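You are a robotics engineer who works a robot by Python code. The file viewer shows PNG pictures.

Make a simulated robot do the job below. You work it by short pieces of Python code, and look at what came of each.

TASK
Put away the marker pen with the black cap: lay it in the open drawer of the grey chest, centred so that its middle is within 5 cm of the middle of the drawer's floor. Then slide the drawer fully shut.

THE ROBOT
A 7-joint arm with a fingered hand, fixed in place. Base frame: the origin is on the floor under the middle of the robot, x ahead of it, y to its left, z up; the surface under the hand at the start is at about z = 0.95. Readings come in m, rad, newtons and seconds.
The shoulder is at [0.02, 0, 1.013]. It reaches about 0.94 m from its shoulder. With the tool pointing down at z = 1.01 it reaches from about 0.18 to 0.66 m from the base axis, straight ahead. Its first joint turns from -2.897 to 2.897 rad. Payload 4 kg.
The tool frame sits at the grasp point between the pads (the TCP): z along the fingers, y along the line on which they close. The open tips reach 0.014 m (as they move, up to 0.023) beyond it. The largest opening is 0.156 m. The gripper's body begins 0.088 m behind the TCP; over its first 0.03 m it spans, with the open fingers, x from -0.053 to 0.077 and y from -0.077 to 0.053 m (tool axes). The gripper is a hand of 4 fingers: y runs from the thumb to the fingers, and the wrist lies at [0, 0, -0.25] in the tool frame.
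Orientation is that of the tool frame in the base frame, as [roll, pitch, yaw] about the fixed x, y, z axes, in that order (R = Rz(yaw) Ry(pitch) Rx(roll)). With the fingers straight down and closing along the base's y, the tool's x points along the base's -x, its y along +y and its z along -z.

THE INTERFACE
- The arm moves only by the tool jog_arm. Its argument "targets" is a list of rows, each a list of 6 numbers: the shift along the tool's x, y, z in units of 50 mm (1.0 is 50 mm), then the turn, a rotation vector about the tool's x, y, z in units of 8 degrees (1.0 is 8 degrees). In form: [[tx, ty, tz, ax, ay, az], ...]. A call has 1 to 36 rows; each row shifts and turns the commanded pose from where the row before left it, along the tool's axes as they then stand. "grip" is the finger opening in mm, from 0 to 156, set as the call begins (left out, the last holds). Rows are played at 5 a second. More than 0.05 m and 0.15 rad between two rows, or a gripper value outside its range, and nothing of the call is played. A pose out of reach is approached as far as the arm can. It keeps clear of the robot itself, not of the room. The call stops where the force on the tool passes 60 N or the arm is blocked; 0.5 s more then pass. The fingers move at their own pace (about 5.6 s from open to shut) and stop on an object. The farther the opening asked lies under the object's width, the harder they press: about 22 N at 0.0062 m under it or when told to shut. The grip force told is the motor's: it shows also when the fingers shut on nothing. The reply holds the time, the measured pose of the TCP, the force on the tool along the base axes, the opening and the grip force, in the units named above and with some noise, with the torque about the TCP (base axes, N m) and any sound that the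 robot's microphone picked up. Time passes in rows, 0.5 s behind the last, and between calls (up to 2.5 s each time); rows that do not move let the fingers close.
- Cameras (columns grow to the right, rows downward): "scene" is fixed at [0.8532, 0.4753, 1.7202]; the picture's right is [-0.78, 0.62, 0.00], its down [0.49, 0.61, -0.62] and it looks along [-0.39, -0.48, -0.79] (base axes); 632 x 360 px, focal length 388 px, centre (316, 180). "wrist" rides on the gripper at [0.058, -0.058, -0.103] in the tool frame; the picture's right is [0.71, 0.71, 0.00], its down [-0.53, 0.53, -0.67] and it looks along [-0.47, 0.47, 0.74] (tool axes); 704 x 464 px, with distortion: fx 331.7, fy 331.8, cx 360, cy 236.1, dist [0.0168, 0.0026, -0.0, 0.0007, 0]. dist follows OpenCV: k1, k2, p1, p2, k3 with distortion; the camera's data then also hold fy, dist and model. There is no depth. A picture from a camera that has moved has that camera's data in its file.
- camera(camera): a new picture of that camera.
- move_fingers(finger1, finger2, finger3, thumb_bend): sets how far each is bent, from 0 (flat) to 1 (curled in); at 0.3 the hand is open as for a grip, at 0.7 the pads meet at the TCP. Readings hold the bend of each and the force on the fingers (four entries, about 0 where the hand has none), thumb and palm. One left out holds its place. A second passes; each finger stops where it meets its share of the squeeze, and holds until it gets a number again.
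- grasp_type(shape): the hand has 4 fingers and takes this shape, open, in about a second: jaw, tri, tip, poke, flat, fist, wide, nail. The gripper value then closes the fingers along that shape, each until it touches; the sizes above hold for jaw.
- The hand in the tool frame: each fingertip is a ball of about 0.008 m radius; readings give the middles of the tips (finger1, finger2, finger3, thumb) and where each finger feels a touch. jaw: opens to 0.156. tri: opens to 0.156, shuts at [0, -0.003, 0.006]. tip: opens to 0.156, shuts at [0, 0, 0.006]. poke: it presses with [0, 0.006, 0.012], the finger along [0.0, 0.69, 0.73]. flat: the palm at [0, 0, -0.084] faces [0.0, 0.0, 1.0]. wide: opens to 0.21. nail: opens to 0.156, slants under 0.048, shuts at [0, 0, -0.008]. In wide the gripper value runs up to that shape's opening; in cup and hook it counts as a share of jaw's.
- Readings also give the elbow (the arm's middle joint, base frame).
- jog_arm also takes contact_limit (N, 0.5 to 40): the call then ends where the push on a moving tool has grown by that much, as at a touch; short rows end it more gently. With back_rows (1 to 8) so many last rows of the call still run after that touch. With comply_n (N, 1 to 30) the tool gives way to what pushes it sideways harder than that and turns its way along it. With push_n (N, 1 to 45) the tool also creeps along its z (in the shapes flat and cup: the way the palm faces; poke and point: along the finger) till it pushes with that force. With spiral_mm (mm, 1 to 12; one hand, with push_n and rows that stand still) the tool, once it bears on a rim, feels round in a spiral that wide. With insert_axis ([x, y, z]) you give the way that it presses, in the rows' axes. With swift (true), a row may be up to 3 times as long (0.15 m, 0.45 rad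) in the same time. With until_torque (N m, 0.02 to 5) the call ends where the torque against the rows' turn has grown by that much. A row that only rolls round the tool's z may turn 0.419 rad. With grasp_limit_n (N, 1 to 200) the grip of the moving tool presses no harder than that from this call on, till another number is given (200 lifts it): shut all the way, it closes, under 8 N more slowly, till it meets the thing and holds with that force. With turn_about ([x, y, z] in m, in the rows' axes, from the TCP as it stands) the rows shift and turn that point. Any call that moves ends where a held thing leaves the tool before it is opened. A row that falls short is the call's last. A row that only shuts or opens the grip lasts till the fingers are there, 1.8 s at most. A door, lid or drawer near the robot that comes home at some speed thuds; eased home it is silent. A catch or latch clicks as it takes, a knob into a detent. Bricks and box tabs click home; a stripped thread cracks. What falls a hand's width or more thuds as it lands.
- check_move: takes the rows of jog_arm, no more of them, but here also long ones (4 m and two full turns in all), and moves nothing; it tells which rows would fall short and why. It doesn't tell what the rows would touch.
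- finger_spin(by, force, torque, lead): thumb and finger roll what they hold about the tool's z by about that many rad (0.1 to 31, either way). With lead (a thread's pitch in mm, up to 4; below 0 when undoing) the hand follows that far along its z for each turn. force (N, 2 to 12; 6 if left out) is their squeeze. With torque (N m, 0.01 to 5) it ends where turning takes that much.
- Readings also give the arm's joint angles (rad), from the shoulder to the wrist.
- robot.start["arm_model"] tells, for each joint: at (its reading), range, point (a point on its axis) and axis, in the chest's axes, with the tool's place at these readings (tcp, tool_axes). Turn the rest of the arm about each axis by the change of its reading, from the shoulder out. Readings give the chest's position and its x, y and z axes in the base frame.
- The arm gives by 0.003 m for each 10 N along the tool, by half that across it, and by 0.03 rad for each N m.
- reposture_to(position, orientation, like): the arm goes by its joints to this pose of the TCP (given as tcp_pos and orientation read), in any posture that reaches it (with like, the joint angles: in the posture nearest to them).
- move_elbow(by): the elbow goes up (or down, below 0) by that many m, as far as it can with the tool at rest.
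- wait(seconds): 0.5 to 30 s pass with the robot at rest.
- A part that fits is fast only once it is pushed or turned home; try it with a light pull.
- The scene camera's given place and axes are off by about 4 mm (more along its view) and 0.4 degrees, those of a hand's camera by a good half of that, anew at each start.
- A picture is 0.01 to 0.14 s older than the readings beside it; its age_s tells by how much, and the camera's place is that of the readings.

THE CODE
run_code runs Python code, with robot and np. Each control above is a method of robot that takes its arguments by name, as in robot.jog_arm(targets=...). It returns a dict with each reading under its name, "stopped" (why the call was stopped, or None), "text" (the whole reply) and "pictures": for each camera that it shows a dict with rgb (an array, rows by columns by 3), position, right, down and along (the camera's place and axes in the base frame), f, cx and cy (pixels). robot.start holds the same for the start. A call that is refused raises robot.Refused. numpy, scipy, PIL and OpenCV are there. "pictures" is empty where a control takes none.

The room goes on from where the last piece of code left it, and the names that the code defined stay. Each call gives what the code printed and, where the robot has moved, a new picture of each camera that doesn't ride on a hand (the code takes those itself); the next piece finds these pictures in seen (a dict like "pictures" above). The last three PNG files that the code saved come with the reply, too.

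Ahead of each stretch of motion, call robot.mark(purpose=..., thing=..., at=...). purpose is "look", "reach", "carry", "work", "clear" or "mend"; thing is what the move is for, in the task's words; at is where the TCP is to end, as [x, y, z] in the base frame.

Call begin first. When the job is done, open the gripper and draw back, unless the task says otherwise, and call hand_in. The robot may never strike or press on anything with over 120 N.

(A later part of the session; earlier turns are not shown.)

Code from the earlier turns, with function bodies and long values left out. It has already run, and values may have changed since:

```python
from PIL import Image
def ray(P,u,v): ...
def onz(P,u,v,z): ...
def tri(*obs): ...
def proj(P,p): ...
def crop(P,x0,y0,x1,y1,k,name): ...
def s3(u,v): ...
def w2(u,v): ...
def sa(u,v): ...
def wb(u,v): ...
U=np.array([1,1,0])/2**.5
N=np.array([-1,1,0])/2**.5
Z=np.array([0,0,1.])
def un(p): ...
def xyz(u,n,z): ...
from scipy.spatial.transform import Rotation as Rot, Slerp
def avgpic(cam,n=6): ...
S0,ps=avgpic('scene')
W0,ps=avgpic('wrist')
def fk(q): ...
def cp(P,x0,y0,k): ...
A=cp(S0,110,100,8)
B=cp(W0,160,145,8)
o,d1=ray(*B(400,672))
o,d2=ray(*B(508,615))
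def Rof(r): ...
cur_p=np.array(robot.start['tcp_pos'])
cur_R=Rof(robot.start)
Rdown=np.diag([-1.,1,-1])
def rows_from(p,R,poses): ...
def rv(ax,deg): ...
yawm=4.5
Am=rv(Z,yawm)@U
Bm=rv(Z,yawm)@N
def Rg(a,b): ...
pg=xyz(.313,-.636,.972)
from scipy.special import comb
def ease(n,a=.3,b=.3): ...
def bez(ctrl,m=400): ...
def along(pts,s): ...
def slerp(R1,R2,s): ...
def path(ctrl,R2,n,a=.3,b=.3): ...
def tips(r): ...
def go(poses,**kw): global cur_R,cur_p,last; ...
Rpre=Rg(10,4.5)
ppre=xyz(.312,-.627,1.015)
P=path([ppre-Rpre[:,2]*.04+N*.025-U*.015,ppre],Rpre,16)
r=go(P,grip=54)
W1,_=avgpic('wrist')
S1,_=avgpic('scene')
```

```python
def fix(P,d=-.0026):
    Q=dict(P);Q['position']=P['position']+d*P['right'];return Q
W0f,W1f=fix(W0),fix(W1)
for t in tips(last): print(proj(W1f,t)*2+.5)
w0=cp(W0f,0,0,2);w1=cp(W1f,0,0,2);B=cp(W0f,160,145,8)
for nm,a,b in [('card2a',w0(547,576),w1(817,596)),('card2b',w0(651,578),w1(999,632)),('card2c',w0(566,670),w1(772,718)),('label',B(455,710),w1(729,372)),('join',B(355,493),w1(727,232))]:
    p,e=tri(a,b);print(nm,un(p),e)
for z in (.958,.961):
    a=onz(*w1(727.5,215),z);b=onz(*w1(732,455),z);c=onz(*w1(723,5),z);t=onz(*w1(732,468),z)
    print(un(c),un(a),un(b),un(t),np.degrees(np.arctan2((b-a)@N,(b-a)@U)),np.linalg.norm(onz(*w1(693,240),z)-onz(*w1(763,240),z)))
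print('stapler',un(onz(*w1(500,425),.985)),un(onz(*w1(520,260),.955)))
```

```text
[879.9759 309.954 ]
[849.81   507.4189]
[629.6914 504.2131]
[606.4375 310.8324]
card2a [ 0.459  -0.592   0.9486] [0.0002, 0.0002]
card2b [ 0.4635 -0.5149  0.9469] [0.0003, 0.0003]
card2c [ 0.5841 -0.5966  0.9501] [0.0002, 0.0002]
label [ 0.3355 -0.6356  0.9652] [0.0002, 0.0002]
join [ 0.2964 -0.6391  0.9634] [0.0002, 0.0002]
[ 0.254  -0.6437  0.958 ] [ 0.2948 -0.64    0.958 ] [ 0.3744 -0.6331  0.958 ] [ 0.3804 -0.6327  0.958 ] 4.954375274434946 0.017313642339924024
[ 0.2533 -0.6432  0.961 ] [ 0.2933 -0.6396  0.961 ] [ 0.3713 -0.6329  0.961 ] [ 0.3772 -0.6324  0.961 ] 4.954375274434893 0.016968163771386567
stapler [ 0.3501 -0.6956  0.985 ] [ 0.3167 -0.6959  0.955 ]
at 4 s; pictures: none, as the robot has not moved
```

```python
yawm=5.0;Am=rv(Z,yawm)@U;Bm=rv(Z,yawm)@N
Rgr=Rg(8.7,3.2);pm=xyz(.317,-.638,.958)
pg=pm-Rgr[:,2]*.0105
print(un(pg),np.linalg.norm(pg-.25*Rgr[:,2]-[.02,0,1.0135]))
P=path([pg+Z*.004],Rgr,10,.15,.25)+[(pg+Z*d,Rgr) for d in (.0025,.001,0,-.001,-.002)]
r=go(P,contact_limit=3)
print(np.array([un(t) for t in tips(r)]))
W2,_=avgpic('wrist',3)
Image.fromarray(W2['rgb']).resize((1408,928),Image.LANCZOS).save('w.png')
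```

```text
[ 0.3163 -0.6365  0.9684] 0.682023460896279
t: 7.0
tcp_pos: [0.6736, -0.2265, 0.9698]
orientation: [-3.072, 0.148, -3.058]
contact_force: [0.5, 0.2, 0.9]
torque: [0.01, 0.01, -0.01]
grip_width: 0.0535
grip_force: 0.1
shape: jaw
bend: [0.56, 0.56, 0.56, 0.56]
finger forces: [0.5, 0.0, 0.1, 0.0, 0.0, 0.0]
fingertips: [[0.0349, -0.0004, 0.0059], [0.0004, 0.0358, 0.0062], [-0.0345, -0.0006, 0.0061], [0.0001, -0.0348, 0.0061]]
touch: [[0.0338, 0.0048, 0.0145], -, -, -]
joint angles: [0.024, 1.145, -1.227, 0.59, -2.051, -1.585, 0.913]
elbow: [0.3192, -0.0429, 1.1364]
joints allow a turn about the tool's z of: [2.094, -4.014]
chest position: [0.0009, -0.0, 1.0146]
chest axes: [[1.0, 0.0, 0.0], [0.0, 1.0, 0.0], [0.0, 0.0, 1.0]]
stopped in row 14: the force on the tool changed by as much as was asked; the commanded pose now lies on the row's line, as far along as the tool got
un [ 0.3161 -0.6365  0.9698] err [-0.0001 -0.0001  0.0034] [-0.0781 -0.0764 -0.2666]
[[ 0.2899 -0.6154  0.9589]
 [ 0.3396 -0.6101  0.9612]
 [ 0.3422 -0.6599  0.9689]
 [ 0.2938 -0.6636  0.9662]]
at 7 s; pictures: scene, w.png
```

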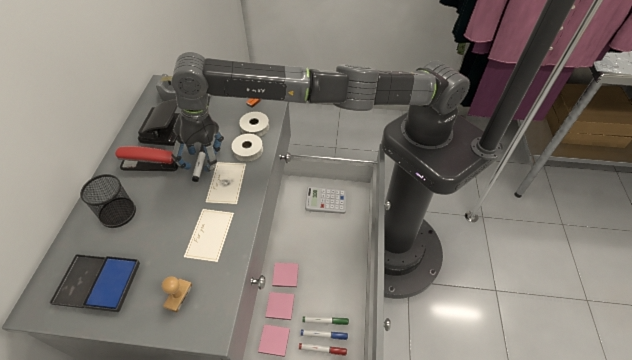

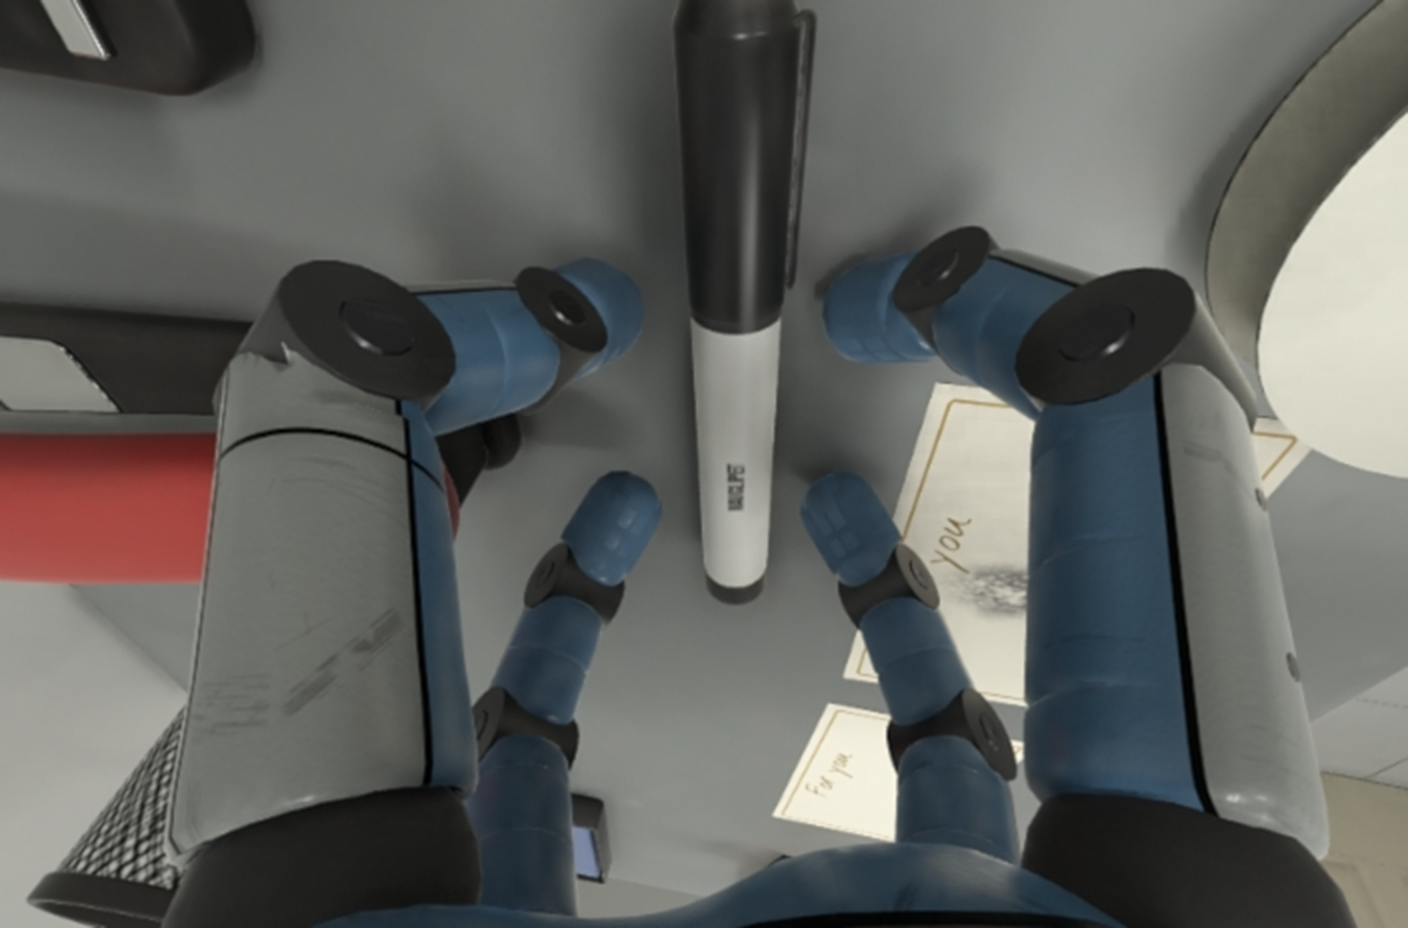

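```python
cur_R=Rgr
Rc=Rg(8.1,2.2);pc=cur_p-Z*.0018+U*.001
print(np.linalg.norm(pc-.25*Rc[:,2]-[.02,0,1.0135]))
P=path([pc],Rc,3,0,0)+[(pc,Rc)]*5
r=go(P,grip=20,grasp_limit_n=10)
print(np.array([un(t) for t in tips(r)]))
W3,_=avgpic('wrist',3)
Image.fromarray(W3['rgb']).resize((1408,928),Image.LANCZOS).save('w.png')
```

```text
0.6862375385067548
t: 9.2
tcp_pos: [0.6732, -0.2269, 0.9687]
orientation: [-3.064, 0.127, -3.057]
contact_force: [0.0, -0.1, 1.1]
mean force: [-0.07, 0.05, 1.43]
torque: [-0.01, 0.01, 0.0]
grip_width: 0.0244
grip_force: 9.8
shape: jaw
bend: [0.66, 0.67, 0.67, 0.64]
finger forces: [9.0, 6.6, 7.4, 0.1, 8.6, 0.0]
fingertips: [[0.0168, 0.0025, 0.0038], [0.0019, 0.0157, 0.0052], [-0.0163, -0.0016, 0.0043], [-0.0006, -0.0172, 0.005]]
touch: [[0.0142, -0.0023, 0.0066], [-0.0008, 0.0124, 0.0071], [-0.0132, 0.0024, 0.0087], [0.004, -0.0133, 0.0059]]
joint angles: [0.051, 1.162, -1.225, 0.529, -2.054, -1.609, 0.937]
elbow: [0.3225, -0.0497, 1.13]
joints allow a turn about the tool's z of: [2.094, -4.014]
chest position: [0.0009, -0.0, 1.0146]
chest axes: [[1.0, 0.0, 0.0], [0.0, 1.0, 0.0], [0.0, 0.0, 1.0]]
un [ 0.3156 -0.6365  0.9687] err [-0.0011 -0.0011  0.0007] [-0.2564 -0.0198 -0.2967]
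[[ 0.3046 -0.6244  0.9626]
 [ 0.3246 -0.6241  0.9621]
 [ 0.3271 -0.6487  0.9666]
 [ 0.3051 -0.6506  0.9652]]
at 9 s; pictures: scene, w.png
```

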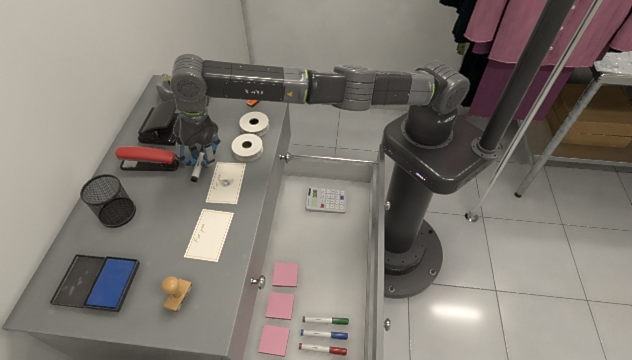

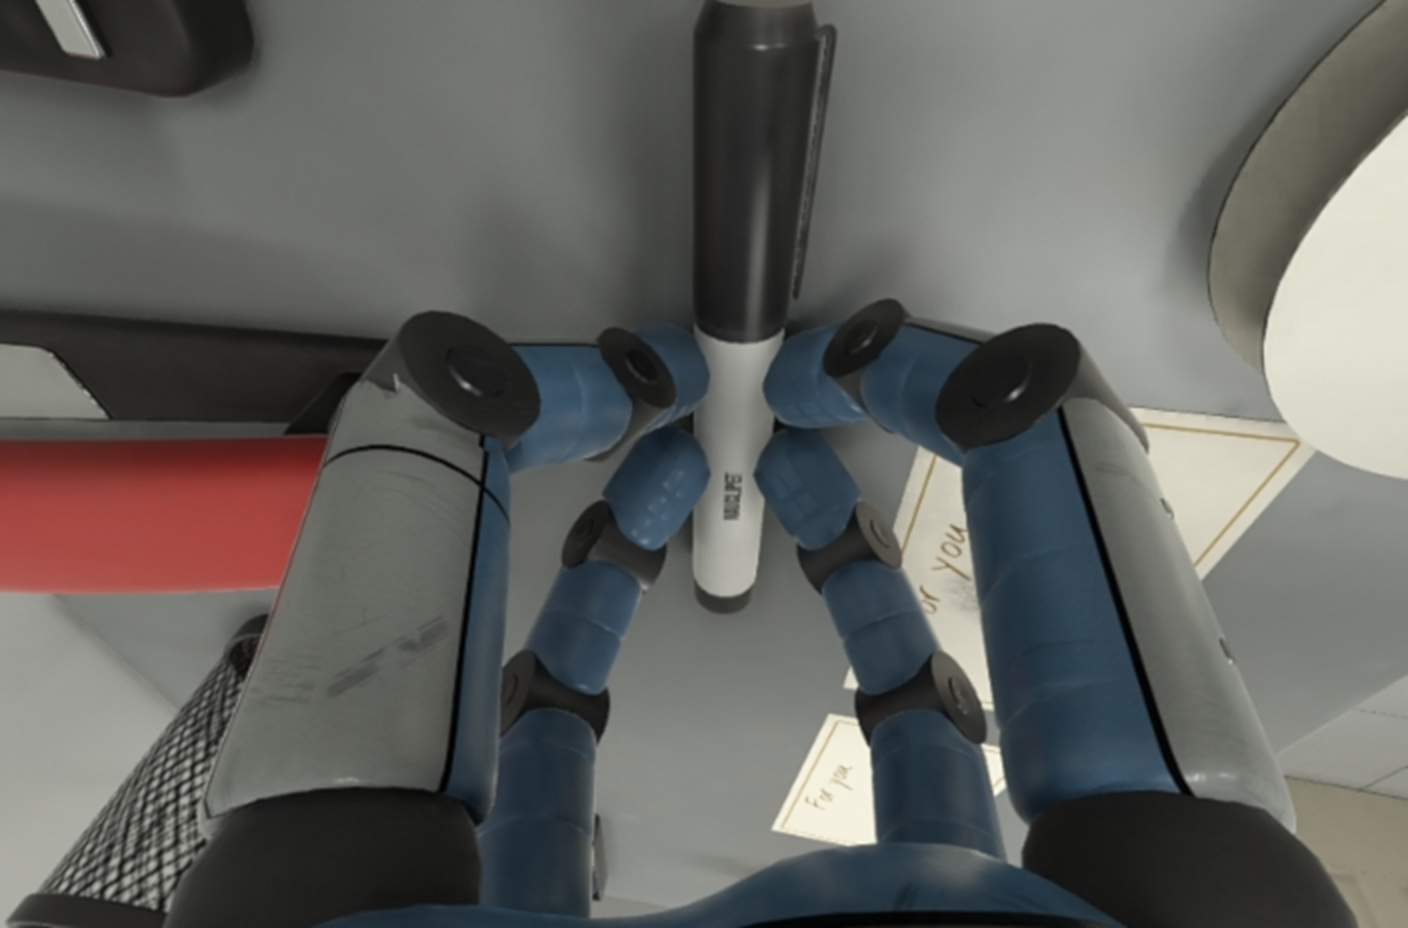

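```python
pplace=xyz(.345,-.340,.59)
robot.mark(purpose='carry',thing='marker pen with the black cap',at=[float(x) for x in pplace])
Rl=Rg(9.5,3.2);pl=cur_p+Z*.02+N*.003
P=path([pl],Rl,4,.4,0)
r=go(P)
print(np.array([un(t) for t in tips(r)]))
W4,_=avgpic('wrist',3)
Image.fromarray(W4['rgb']).resize((1408,928),Image.LANCZOS).save('w.png')
```

```text
t: 10.6
tcp_pos: [0.6725, -0.2234, 0.9885]
orientation: [-3.064, 0.151, -3.057]
contact_force: [0.3, -0.1, 1.0]
torque: [-0.01, 0.06, 0.0]
grip_width: 0.024
grip_force: 10.1
shape: jaw
bend: [0.66, 0.66, 0.66, 0.64]
finger forces: [8.6, 8.3, 8.8, 0.0, 8.8, 0.0]
fingertips: [[0.0168, 0.0025, 0.0038], [0.0019, 0.0157, 0.0052], [-0.0156, -0.0021, 0.0054], [-0.0006, -0.017, 0.0048]]
touch: [[0.0138, -0.0022, 0.0066], [-0.002, 0.0133, 0.0086], [-0.0121, 0.0018, 0.0092], [0.0032, -0.0137, 0.0068]]
joint angles: [0.038, 1.129, -1.232, 0.546, -2.053, -1.614, 0.932]
elbow: [0.318, -0.0474, 1.143]
joints allow a turn about the tool's z of: [2.094, -4.014]
chest position: [0.0009, -0.0, 1.0146]
chest axes: [[1.0, 0.0, 0.0], [0.0, 1.0, 0.0], [0.0, 0.0, 1.0]]
un [ 0.3176 -0.6335  0.9885] err [0.0003 0.0003 0.0005] [-0.0001  0.3241 -0.2342]
[[ 0.3067 -0.6215  0.982 ]
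 [ 0.3267 -0.6213  0.9819]
 [ 0.3283 -0.6459  0.9857]
 [ 0.3072 -0.6475  0.9852]]
at 11 s; pictures: scene, w.png
```

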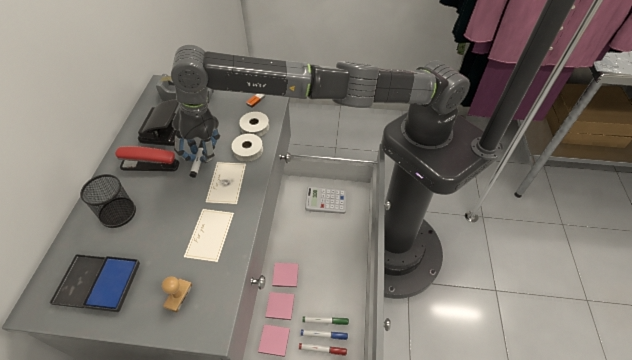

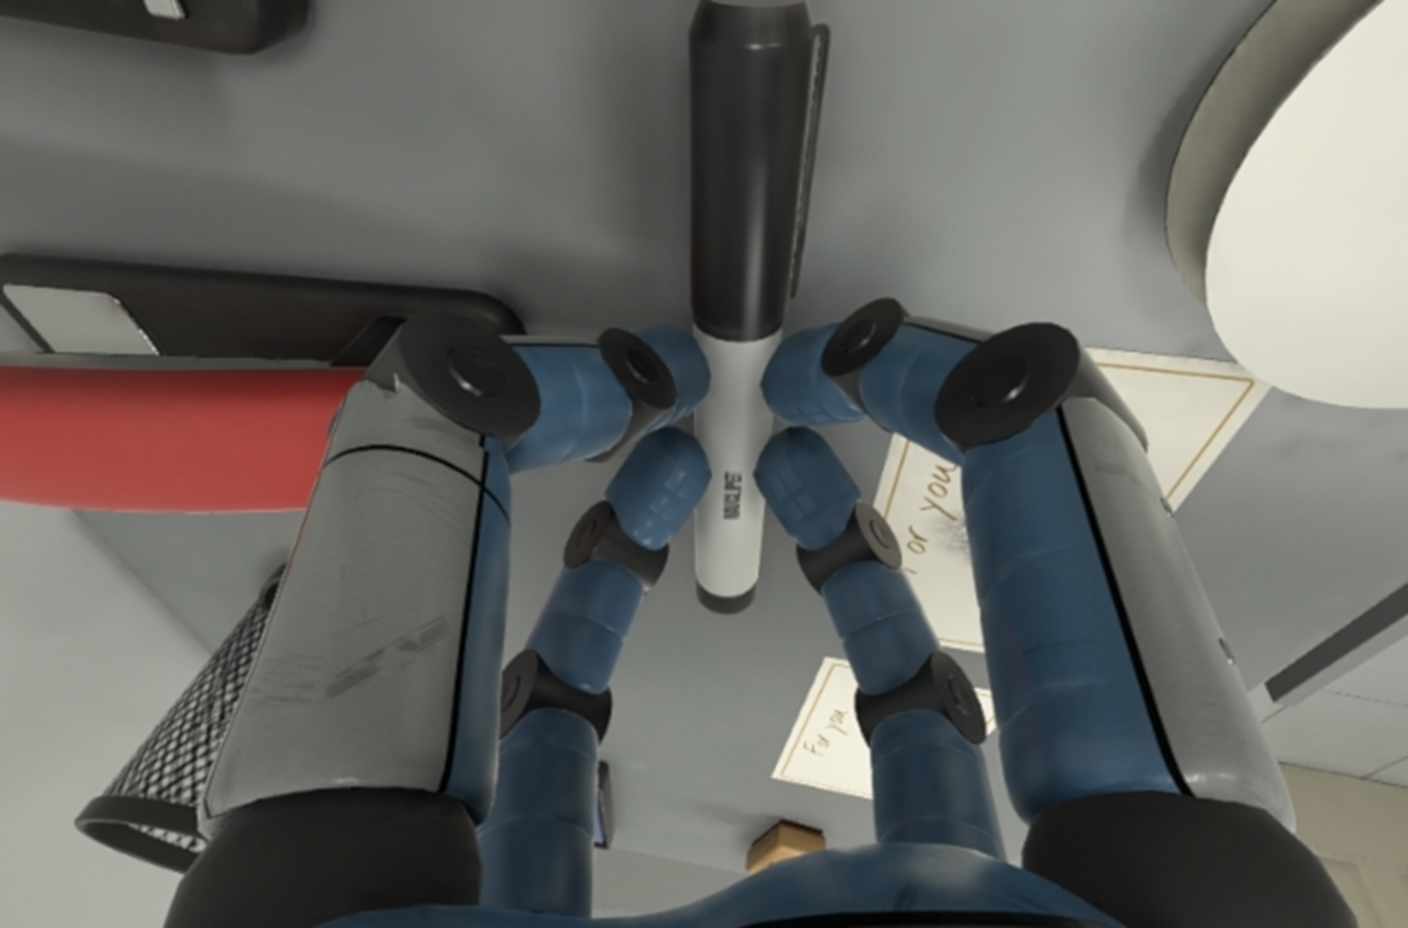

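```python
def ik_track(q,poses):
    out=[];q=np.array(q,float)
    for p,R in poses:
        for it in range(30):
            pp,RR,pts,axs=fk(q)
            e=np.r_[p-pp,Rot.from_matrix(R@RR.T).as_rotvec()]
            if np.linalg.norm(e)<1e-4:break
            J=np.vstack([np.cross(axs,pp-pts).T,axs.T])
            q=q+.5*J.T@np.linalg.solve(J@J.T+1e-4*np.eye(6),e)
        out.append(q.copy())
    return np.array(out)
# at placing: marker along the drawer's travel, cap to the front
Rpl=rv(Z,-95)@Rg(2,2.2)
pmid=xyz(.347,-.335,.66)
pts=bez([cur_p,xyz(.322,-.60,1.075),xyz(.33,-.46,1.08),xyz(.345,-.29,1.10),xyz(.347,-.315,.98),xyz(.347,-.335,.82),pmid])
n=30;s=ease(n,.2,.25);PP=along(pts,s)
sr=np.clip((s-.03)/.6,0,1);sr=sr*sr*(3-2*sr)
st=np.clip((s-.08)/.5,0,1);st=st*st*(3-2*st)
P=[(p,rv(Z,-95*a)@slerp(cur_R,Rg(2,2.2),b)) for p,a,b in zip(PP,sr,st)]
Q=ik_track(last['joint angles'],P)
rows=np.array(rows_from(cur_p,cur_R,P))
ax_t=Rc.T@Am
for (p,R),q,row in zip(P,Q,rows):
    print(un(p),'cap',un(p+R@(-.07*ax_t+[0,0,.01])),'tail',un(p+R@(.068*ax_t+[0,0,.01])),q.round(2),round(np.linalg.norm(row[:3]),2),round(np.linalg.norm(row[3:]),2))
print(robot.check_move(targets=rows_from(cur_p,cur_R,P+[(pplace,Rpl)]))['text'])
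Pcarry=P
```

```text
[ 0.3173 -0.6321  0.9912] cap [ 0.2483 -0.6398  0.9802] tail [ 0.3858 -0.6279  0.9826] [ 0.02  1.12 -1.24  0.58 -2.06 -1.61  0.92] 0.07 0.0
[ 0.3179 -0.6275  1.0003] cap [ 0.2489 -0.6351  0.9893] tail [ 0.3863 -0.6232  0.9917] [ 0.01  1.1  -1.24  0.59 -2.06 -1.62  0.92] 0.21 0.0
[ 0.3189 -0.6177  1.0134] cap [ 0.2499 -0.6252  1.0023] tail [ 0.3874 -0.6137  1.0048] [-0.03  1.07 -1.26  0.63 -2.08 -1.63  0.91] 0.33 0.02
[ 0.3203 -0.6019  1.0275] cap [ 0.2511 -0.6076  1.0164] tail [ 0.3889 -0.5996  1.0189] [-0.1   1.03 -1.29  0.72 -2.1  -1.63  0.91] 0.42 0.18
[ 0.3221 -0.5807  1.0401] cap [ 0.2527 -0.5823  1.0291] tail [ 0.3906 -0.5823  1.0315] [-0.2   0.99 -1.33  0.83 -2.13 -1.62  0.95] 0.5 0.42
[ 0.3241 -0.5561  1.05  ] cap [ 0.2548 -0.5513  1.039 ] tail [ 0.3922 -0.564   1.0413] [-0.3   0.95 -1.38  0.94 -2.16 -1.62  1.02] 0.53 0.66
[ 0.3261 -0.5302  1.0569] cap [ 0.2579 -0.5171  1.046 ] tail [ 0.3928 -0.546   1.0481] [-0.4   0.93 -1.43  1.03 -2.19 -1.63  1.13] 0.54 0.85
[ 0.3282 -0.5037  1.0611] cap [ 0.2625 -0.4812  1.0502] tail [ 0.3921 -0.5284  1.0521] [-0.5   0.91 -1.49  1.12 -2.22 -1.64  1.26] 0.54 1.0
[ 0.3304 -0.4769  1.0625] cap [ 0.2689 -0.4445  1.0518] tail [ 0.3898 -0.511   1.0534] [-0.6   0.91 -1.55  1.19 -2.23 -1.65  1.41] 0.54 1.1
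[ 0.3326 -0.4502  1.0609] cap [ 0.2773 -0.4081  1.0503] tail [ 0.3859 -0.4932  1.0516] [-0.69  0.92 -1.61  1.27 -2.24 -1.67  1.57] 0.54 1.16
[ 0.3349 -0.4239  1.0557] cap [ 0.2873 -0.3732  1.0452] tail [ 0.3805 -0.475   1.0463] [-0.78  0.93 -1.66  1.35 -2.23 -1.68  1.73] 0.54 1.18
[ 0.3372 -0.3989  1.0461] cap [ 0.2984 -0.3412  1.0357] tail [ 0.3741 -0.4566  1.0365] [-0.86  0.96 -1.71  1.44 -2.22 -1.69  1.88] 0.54 1.16
[ 0.3394 -0.3766  1.0313] cap [ 0.3099 -0.3136  1.0211] tail [ 0.3673 -0.4391  1.0216] [-0.94  0.99 -1.75  1.52 -2.2  -1.69  2.02] 0.54 1.09
[ 0.3414 -0.3586  1.0115] cap [ 0.3209 -0.292   1.0014] tail [ 0.3605 -0.4242  1.0017] [-1.    1.03 -1.77  1.61 -2.16 -1.67  2.14] 0.54 0.99
[ 0.3429 -0.3456  0.9881] cap [ 0.3305 -0.2771  0.978 ] tail [ 0.3543 -0.413   0.9782] [-1.04  1.08 -1.77  1.68 -2.13 -1.65  2.24] 0.54 0.84
[ 0.3441 -0.3371  0.9626] cap [ 0.338  -0.2678  0.9526] tail [ 0.3494 -0.4053  0.9526] [-1.07  1.12 -1.76  1.74 -2.09 -1.62  2.32] 0.54 0.65
[ 0.345  -0.3321  0.9362] cap [ 0.3429 -0.2625  0.9262] tail [ 0.3463 -0.4005  0.9262] [-1.09  1.16 -1.73  1.79 -2.05 -1.59  2.37] 0.54 0.42
[ 0.3456 -0.3294  0.9094] cap [ 0.345  -0.2598  0.8994] tail [ 0.3456 -0.3978  0.8994] [-1.1   1.19 -1.7   1.83 -2.01 -1.55  2.38] 0.54 0.15
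[ 0.3461 -0.3284  0.8825] cap [ 0.3455 -0.2588  0.8725] tail [ 0.346  -0.3968  0.8726] [-1.1   1.22 -1.65  1.86 -1.97 -1.51  2.37] 0.54 0.0
[ 0.3464 -0.3285  0.8556] cap [ 0.3458 -0.2589  0.8456] tail [ 0.3464 -0.3969  0.8457] [-1.1   1.24 -1.6   1.89 -1.93 -1.46  2.36] 0.54 0.0
[ 0.3467 -0.3292  0.8287] cap [ 0.346  -0.2596  0.8187] tail [ 0.3466 -0.3976  0.8188] [-1.09  1.27 -1.55  1.9  -1.88 -1.42  2.35] 0.54 0.0
[ 0.3468 -0.3304  0.8018] cap [ 0.3462 -0.2607  0.7918] tail [ 0.3467 -0.3987  0.7919] [-1.08  1.3  -1.5   1.91 -1.84 -1.38  2.34] 0.54 0.0
[ 0.3469 -0.3316  0.775 ] cap [ 0.3463 -0.262   0.765 ] tail [ 0.3468 -0.4     0.765 ] [-1.07  1.33 -1.45  1.91 -1.79 -1.34  2.34] 0.54 0.0
[ 0.347  -0.3328  0.7487] cap [ 0.3463 -0.2632  0.7387] tail [ 0.3469 -0.4012  0.7388] [-1.05  1.36 -1.4   1.91 -1.75 -1.31  2.33] 0.53 0.0
[ 0.347  -0.3338  0.7242] cap [ 0.3464 -0.2642  0.7142] tail [ 0.3469 -0.4022  0.7143] [-1.04  1.39 -1.36  1.9  -1.71 -1.27  2.32] 0.49 0.0
[ 0.347  -0.3344  0.7025] cap [ 0.3464 -0.2648  0.6925] tail [ 0.3469 -0.4028  0.6925] [-1.02  1.42 -1.32  1.89 -1.67 -1.24  2.31] 0.43 0.0
[ 0.347  -0.3348  0.6845] cap [ 0.3464 -0.2652  0.6745] tail [ 0.3469 -0.4032  0.6746] [-1.01  1.44 -1.28  1.88 -1.64 -1.22  2.31] 0.36 0.0
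[ 0.347  -0.335   0.6711] cap [ 0.3464 -0.2653  0.6611] tail [ 0.3469 -0.4033  0.6611] [-1.    1.46 -1.26  1.87 -1.62 -1.2   2.31] 0.27 0.0
[ 0.347  -0.335   0.6628] cap [ 0.3464 -0.2654  0.6528] tail [ 0.3469 -0.4034  0.6528] [-1.    1.47 -1.25  1.86 -1.61 -1.19  2.31] 0.17 0.0
[ 0.347 -0.335  0.66 ] cap [ 0.3464 -0.2654  0.65  ] tail [ 0.3469 -0.4034  0.65  ] [-1.    1.48 -1.24  1.86 -1.6  -1.19  2.31] 0.06 0.0
every row is in reach
fingertips at the last pose, as now bent (base frame): [[0.486, 0.02, 0.586], [0.5, 0.005, 0.586], [0.482, -0.013, 0.586], [0.467, 0.003, 0.586]]
at 11 s; pictures: scene
```

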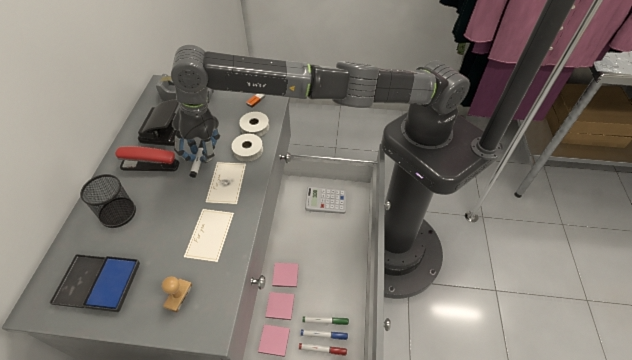

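```python
sr=np.clip((s-.03)/.72,0,1);sr=sr*sr*(3-2*sr)
P=[(p,rv(Z,-95*a)@slerp(cur_R,Rg(2,2.2),b)) for p,a,b in zip(PP,sr,st)]
rows=np.array(rows_from(cur_p,cur_R,P));print(np.linalg.norm(rows[:,3:],axis=1).max())
r=go(P)
W5,_=avgpic('wrist',4);S5,_=avgpic('scene',3)
Image.fromarray(W5['rgb']).resize((1408,928),Image.LANCZOS).save('w.png');crop(S5,230,110,430,360,5,'a.png')
```

```text
0.9832135338513802
t: 17.2
tcp_pos: [0.4815, 0.0091, 0.6595]
orientation: [-3.141, 0.052, 1.569]
contact_force: [-0.7, -0.1, -0.3]
torque: [-0.02, 0.01, 0.0]
grip_width: 0.0239
grip_force: 9.6
shape: jaw
bend: [0.66, 0.66, 0.66, 0.64]
finger forces: [8.5, 9.5, 9.6, 0.1, 8.8, 0.1]
fingertips: [[0.0171, 0.0024, 0.0049], [0.0027, 0.0173, 0.0051], [-0.0165, -0.0004, 0.0056], [-0.0007, -0.0156, 0.0054]]
touch: [[0.0139, -0.0028, 0.0099], [-0.0016, 0.0148, 0.0098], [-0.0134, 0.0031, 0.0105], [0.0026, -0.0127, 0.0065]]
joint angles: [-0.991, 1.464, -1.234, 1.855, -1.62, -1.18, 2.311]
elbow: [0.2294, 0.2549, 1.0336]
joints allow a turn about the tool's z of: [0.698, -5.934]
chest position: [0.0009, -0.0, 1.0146]
chest axes: [[1.0, 0.0, 0.0], [0.0, 1.0, 0.0], [0.0, 0.0, 1.0]]
un [ 0.3469 -0.334   0.6595] err [-0.0007  0.0006 -0.0005] [-0.0097  0.1763 -0.07  ]
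at 17 s; pictures: scene, w.png, a.png
```

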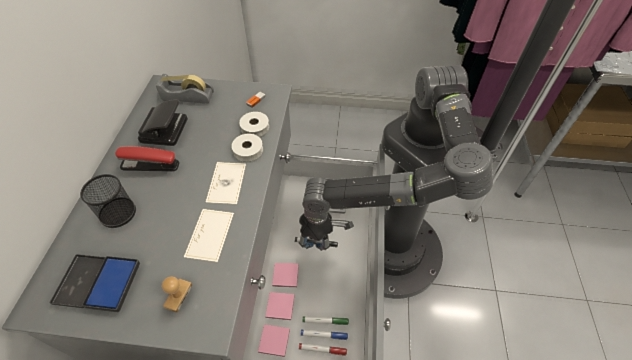

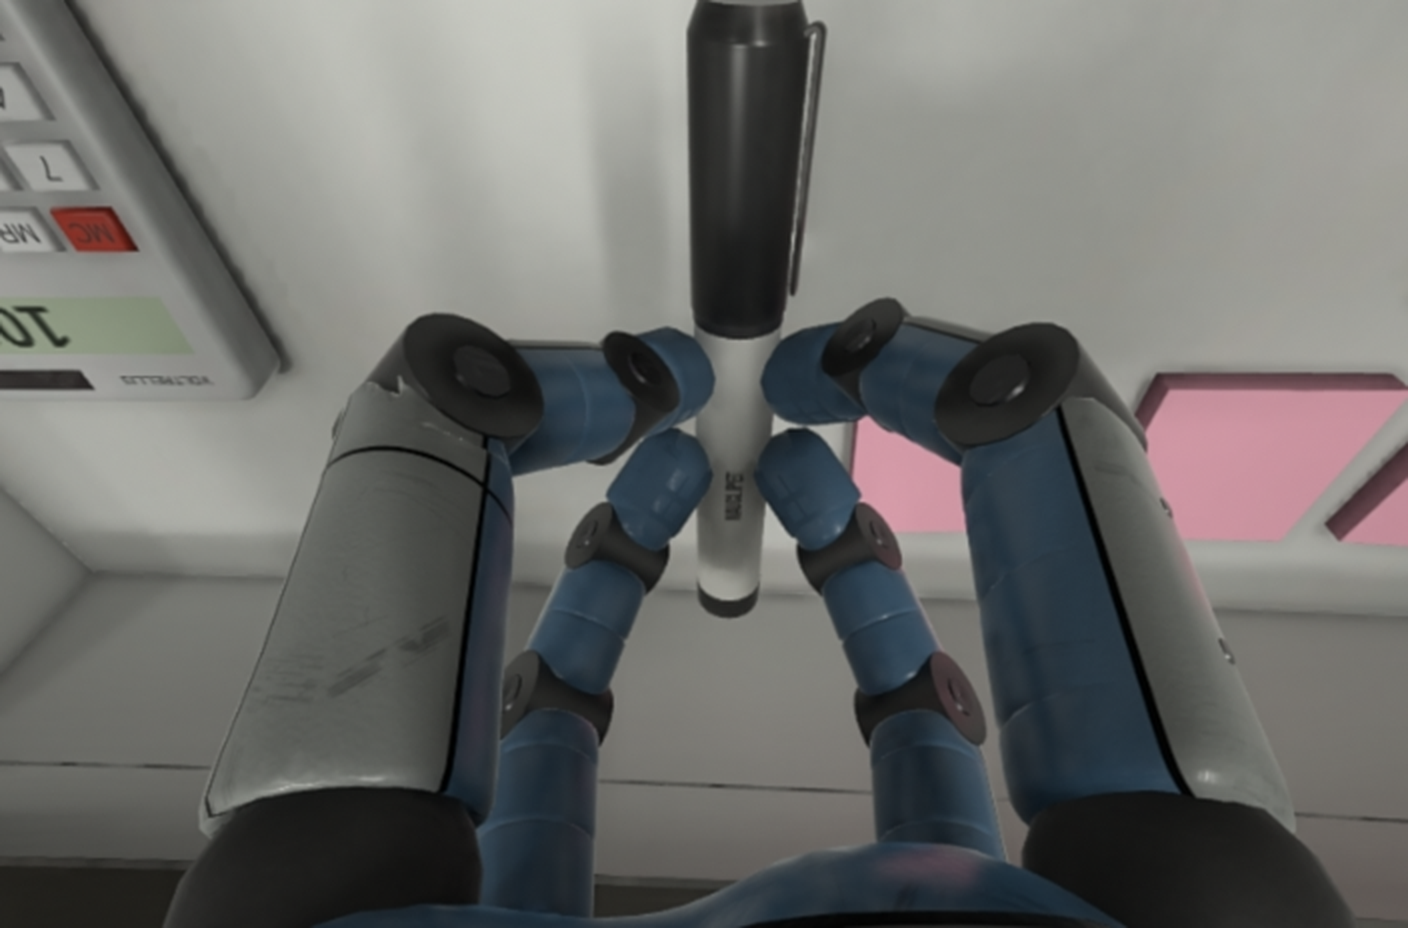

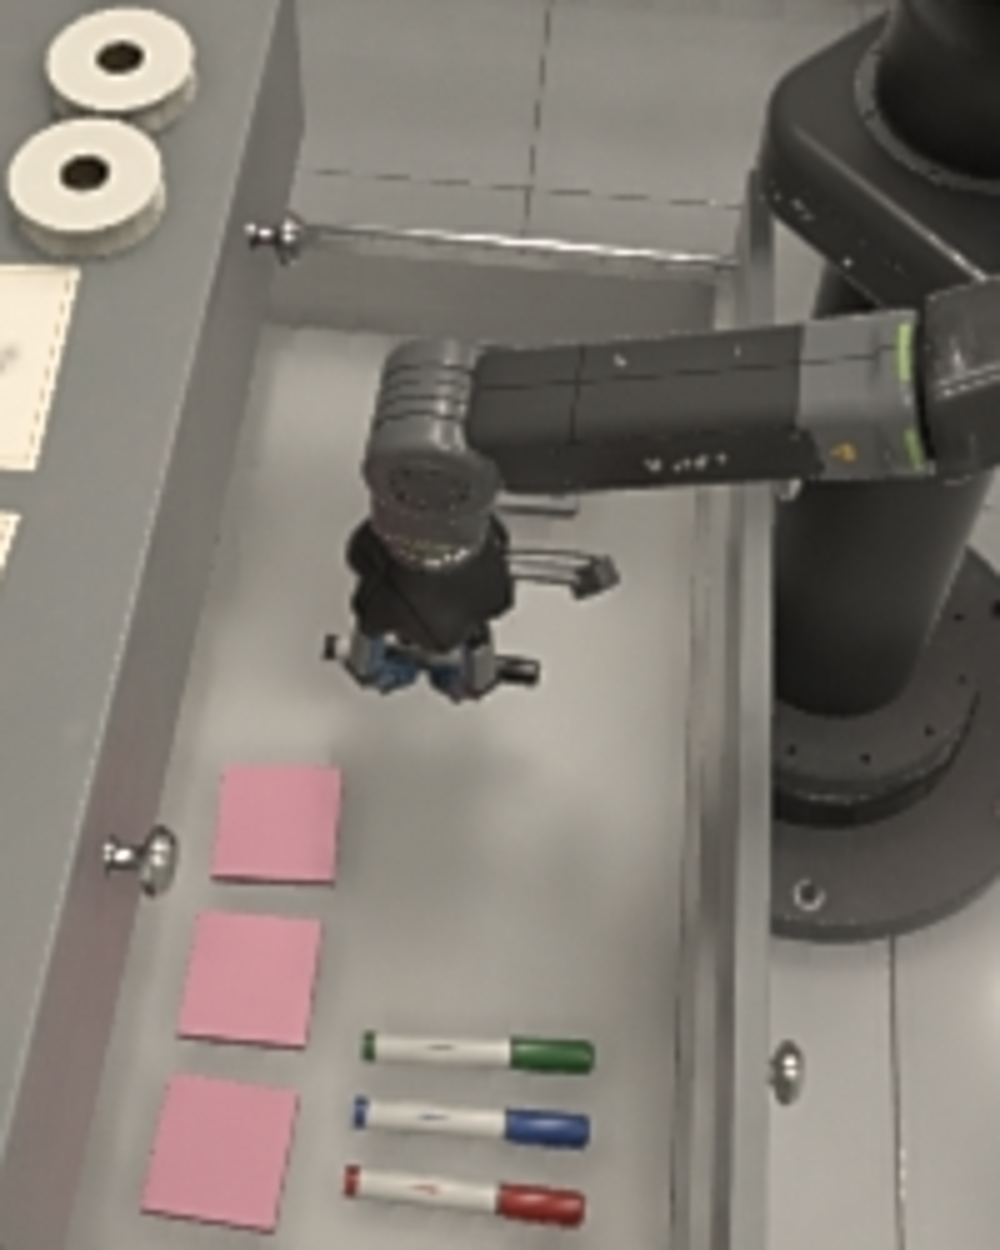

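```python
W5f=fix(W5);w5=cp(W5f,0,0,2);wb0=cp(W0f,350,0,4)
for nm,a,b in [('MC',wb0(352,42),w5(90,230)),('pink2 front-left',wb0(175,698),w5(1168,388)),('pink2 front-right',wb0(169,804),w5(1408,390))]:
    p,e=tri(a,b);print(nm,un(p),e)
for z in (.565,.57,.575):
    bl=un(onz(*w5(92,571),z));b2=un(onz(*w5(930,599),z));b3=un(onz(*w5(1400,615),z))
    fr=un(onz(*wb0(462,963),z));f2=un(onz(*wb0(742,0),z))
    print(z,bl,b2,b3,fr,f2,'mid',(bl[0]+fr[0])/2,(b2[1]+fr[1])/2)
print('pink1 edge',un(onz(*w5(858,420),.58)),un(onz(*w5(853,475),.58)))
```

```text
MC [ 0.165  -0.3306  0.5822] [0.0002, 0.0002]
pink2 front-left [ 0.4905 -0.383   0.5732] [0.0013, 0.0013]
pink2 front-right [ 0.5672 -0.3824  0.5728] [0.0026, 0.0026]
0.565 [ 0.0314 -0.5122  0.565 ] [ 0.4413 -0.516   0.565 ] [ 0.6564 -0.5158  0.565 ] [ 0.7151 -0.1616  0.565 ] [ 0.154  -0.1632  0.565 ] mid 0.3732535868999351 -0.33879594810288005
0.57 [ 0.0396 -0.5054  0.57  ] [ 0.4389 -0.5091  0.57  ] [ 0.6484 -0.5089  0.57  ] [ 0.7105 -0.1637  0.57  ] [ 0.1534 -0.1654  0.57  ] mid 0.37504659447981165 -0.3364080167514801
0.575 [ 0.0478 -0.4986  0.575 ] [ 0.4365 -0.5021  0.575 ] [ 0.6404 -0.5019  0.575 ] [ 0.7059 -0.1659  0.575 ] [ 0.1528 -0.1675  0.575 ] mid 0.3768396020596881 -0.3340200854000801
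pink1 edge [ 0.3878 -0.3936  0.58  ] [ 0.3897 -0.4197  0.58  ]
at 17 s; pictures: none, as the robot has not moved
```

```python
pplace=xyz(.360,-.340,.582)
robot.mark(purpose='carry',thing='marker pen with the black cap',at=[float(x) for x in pplace])
P=path([pplace+Z*.04,pplace+Z*.008],Rpl,15,.1,.12)+[(pplace+Z*d,Rpl) for d in np.arange(.006,-.0085,-.0015)]
r=go(P,contact_limit=2.5)
print(np.array([un(t) for t in tips(r)]))
W6,_=avgpic('wrist',3)
Image.fromarray(W6['rgb']).resize((1408,928),Image.LANCZOS).save('w.png')
```

```text
t: 22.2
tcp_pos: [0.4956, 0.014, 0.5832]
orientation: [-3.138, 0.052, 1.571]
contact_force: [-0.5, -0.2, 0.2]
torque: [0.06, 0.07, 0.03]
grip_width: 0.0234
grip_force: 9.7
shape: jaw
bend: [0.66, 0.66, 0.66, 0.64]
finger forces: [10.1, 9.8, 9.8, 0.0, 11.7, 0.0]
fingertips: [[0.0171, 0.0024, 0.0049], [0.0027, 0.0173, 0.0051], [-0.0165, -0.0004, 0.0056], [-0.0007, -0.0156, 0.0054]]
touch: [[0.0133, -0.0019, 0.0091], [-0.0027, 0.0139, 0.0097], [-0.0137, 0.0026, 0.0116], [0.0033, -0.0128, 0.0067]]
joint angles: [-0.927, 1.593, -1.127, 1.712, -1.522, -1.101, 2.349]
elbow: [0.2423, 0.2393, 0.99]
joints allow a turn about the tool's z of: [0.524, -5.411]
chest position: [0.0009, -0.0, 1.0146]
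chest axes: [[1.0, 0.0, 0.0], [0.0, 1.0, 0.0], [0.0, 0.0, 1.0]]
stopped in row 22: the force on the tool changed by as much as was asked; the commanded pose now lies on the row's line, as far along as the tool got
un [ 0.3603 -0.3405  0.5832] err [ 0.0006 -0.0001  0.0087] [-0.0098  0.3479  0.0357]
[[ 0.3739 -0.3303  0.5774]
 [ 0.3743 -0.351   0.5779]
 [ 0.3482 -0.3521  0.5785]
 [ 0.3486 -0.3302  0.5779]]
at 22 s; pictures: scene, w.png
```

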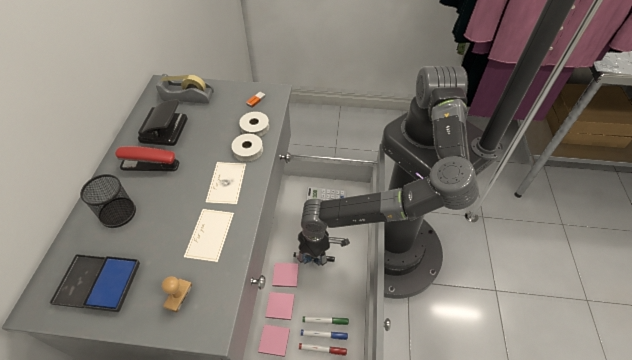

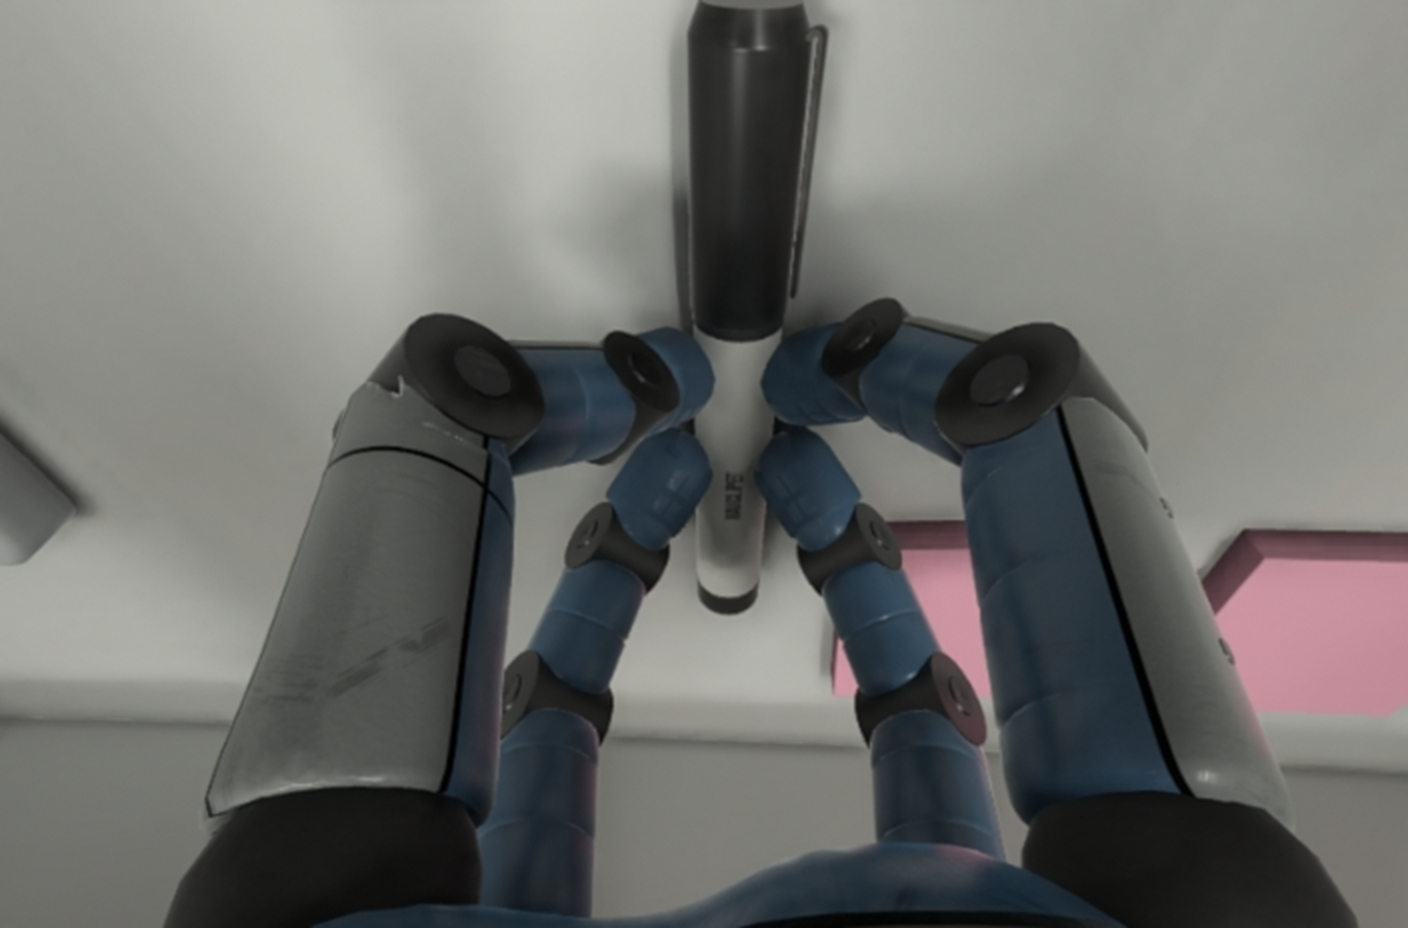

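```python
cur_R=Rpl
pup=cur_p+Z*.075+N*.004
robot.mark(purpose='clear',thing='marker pen with the black cap',at=[float(x) for x in pup])
P=[(cur_p,Rpl)]*4+path([cur_p+Z*.04,pup],Rpl,6,.5,.2)
r=go(P,grip=46)
W7,_=avgpic('wrist',3);S7,_=avgpic('scene',3)
Image.fromarray(W7['rgb']).resize((1408,928),Image.LANCZOS).save('w.png');crop(S7,230,110,430,360,5,'a.png')
```

```text
t: 25.7
tcp_pos: [0.4918, 0.0156, 0.6583]
orientation: [-3.14, 0.052, 1.569]
contact_force: [-0.3, 0.4, -0.3]
torque: [-0.03, -0.02, 0.01]
grip_width: 0.0467
grip_force: 0.1
shape: jaw
bend: [0.58, 0.59, 0.59, 0.58]
finger forces: [0.0, 0.1, 0.0, 0.0, 0.0, 0.0]
fingertips: [[0.0306, -0.0002, 0.0061], [0.0008, 0.0296, 0.0059], [-0.0304, 0.0001, 0.0056], [0.0003, -0.031, 0.0057]]
joint angles: [-0.988, 1.48, -1.239, 1.815, -1.62, -1.192, 2.347]
elbow: [0.2292, 0.2506, 1.0319]
joints allow a turn about the tool's z of: [0.524, -5.411]
chest position: [0.0009, -0.0, 1.0146]
chest axes: [[1.0, 0.0, 0.0], [0.0, 1.0, 0.0], [0.0, 0.0, 1.0]]
un [ 0.3588 -0.3367  0.6583] err [-0.001  -0.0012  0.0001] [-0.0096  0.2335 -0.073 ]
at 26 s; pictures: scene, w.png, a.png
```

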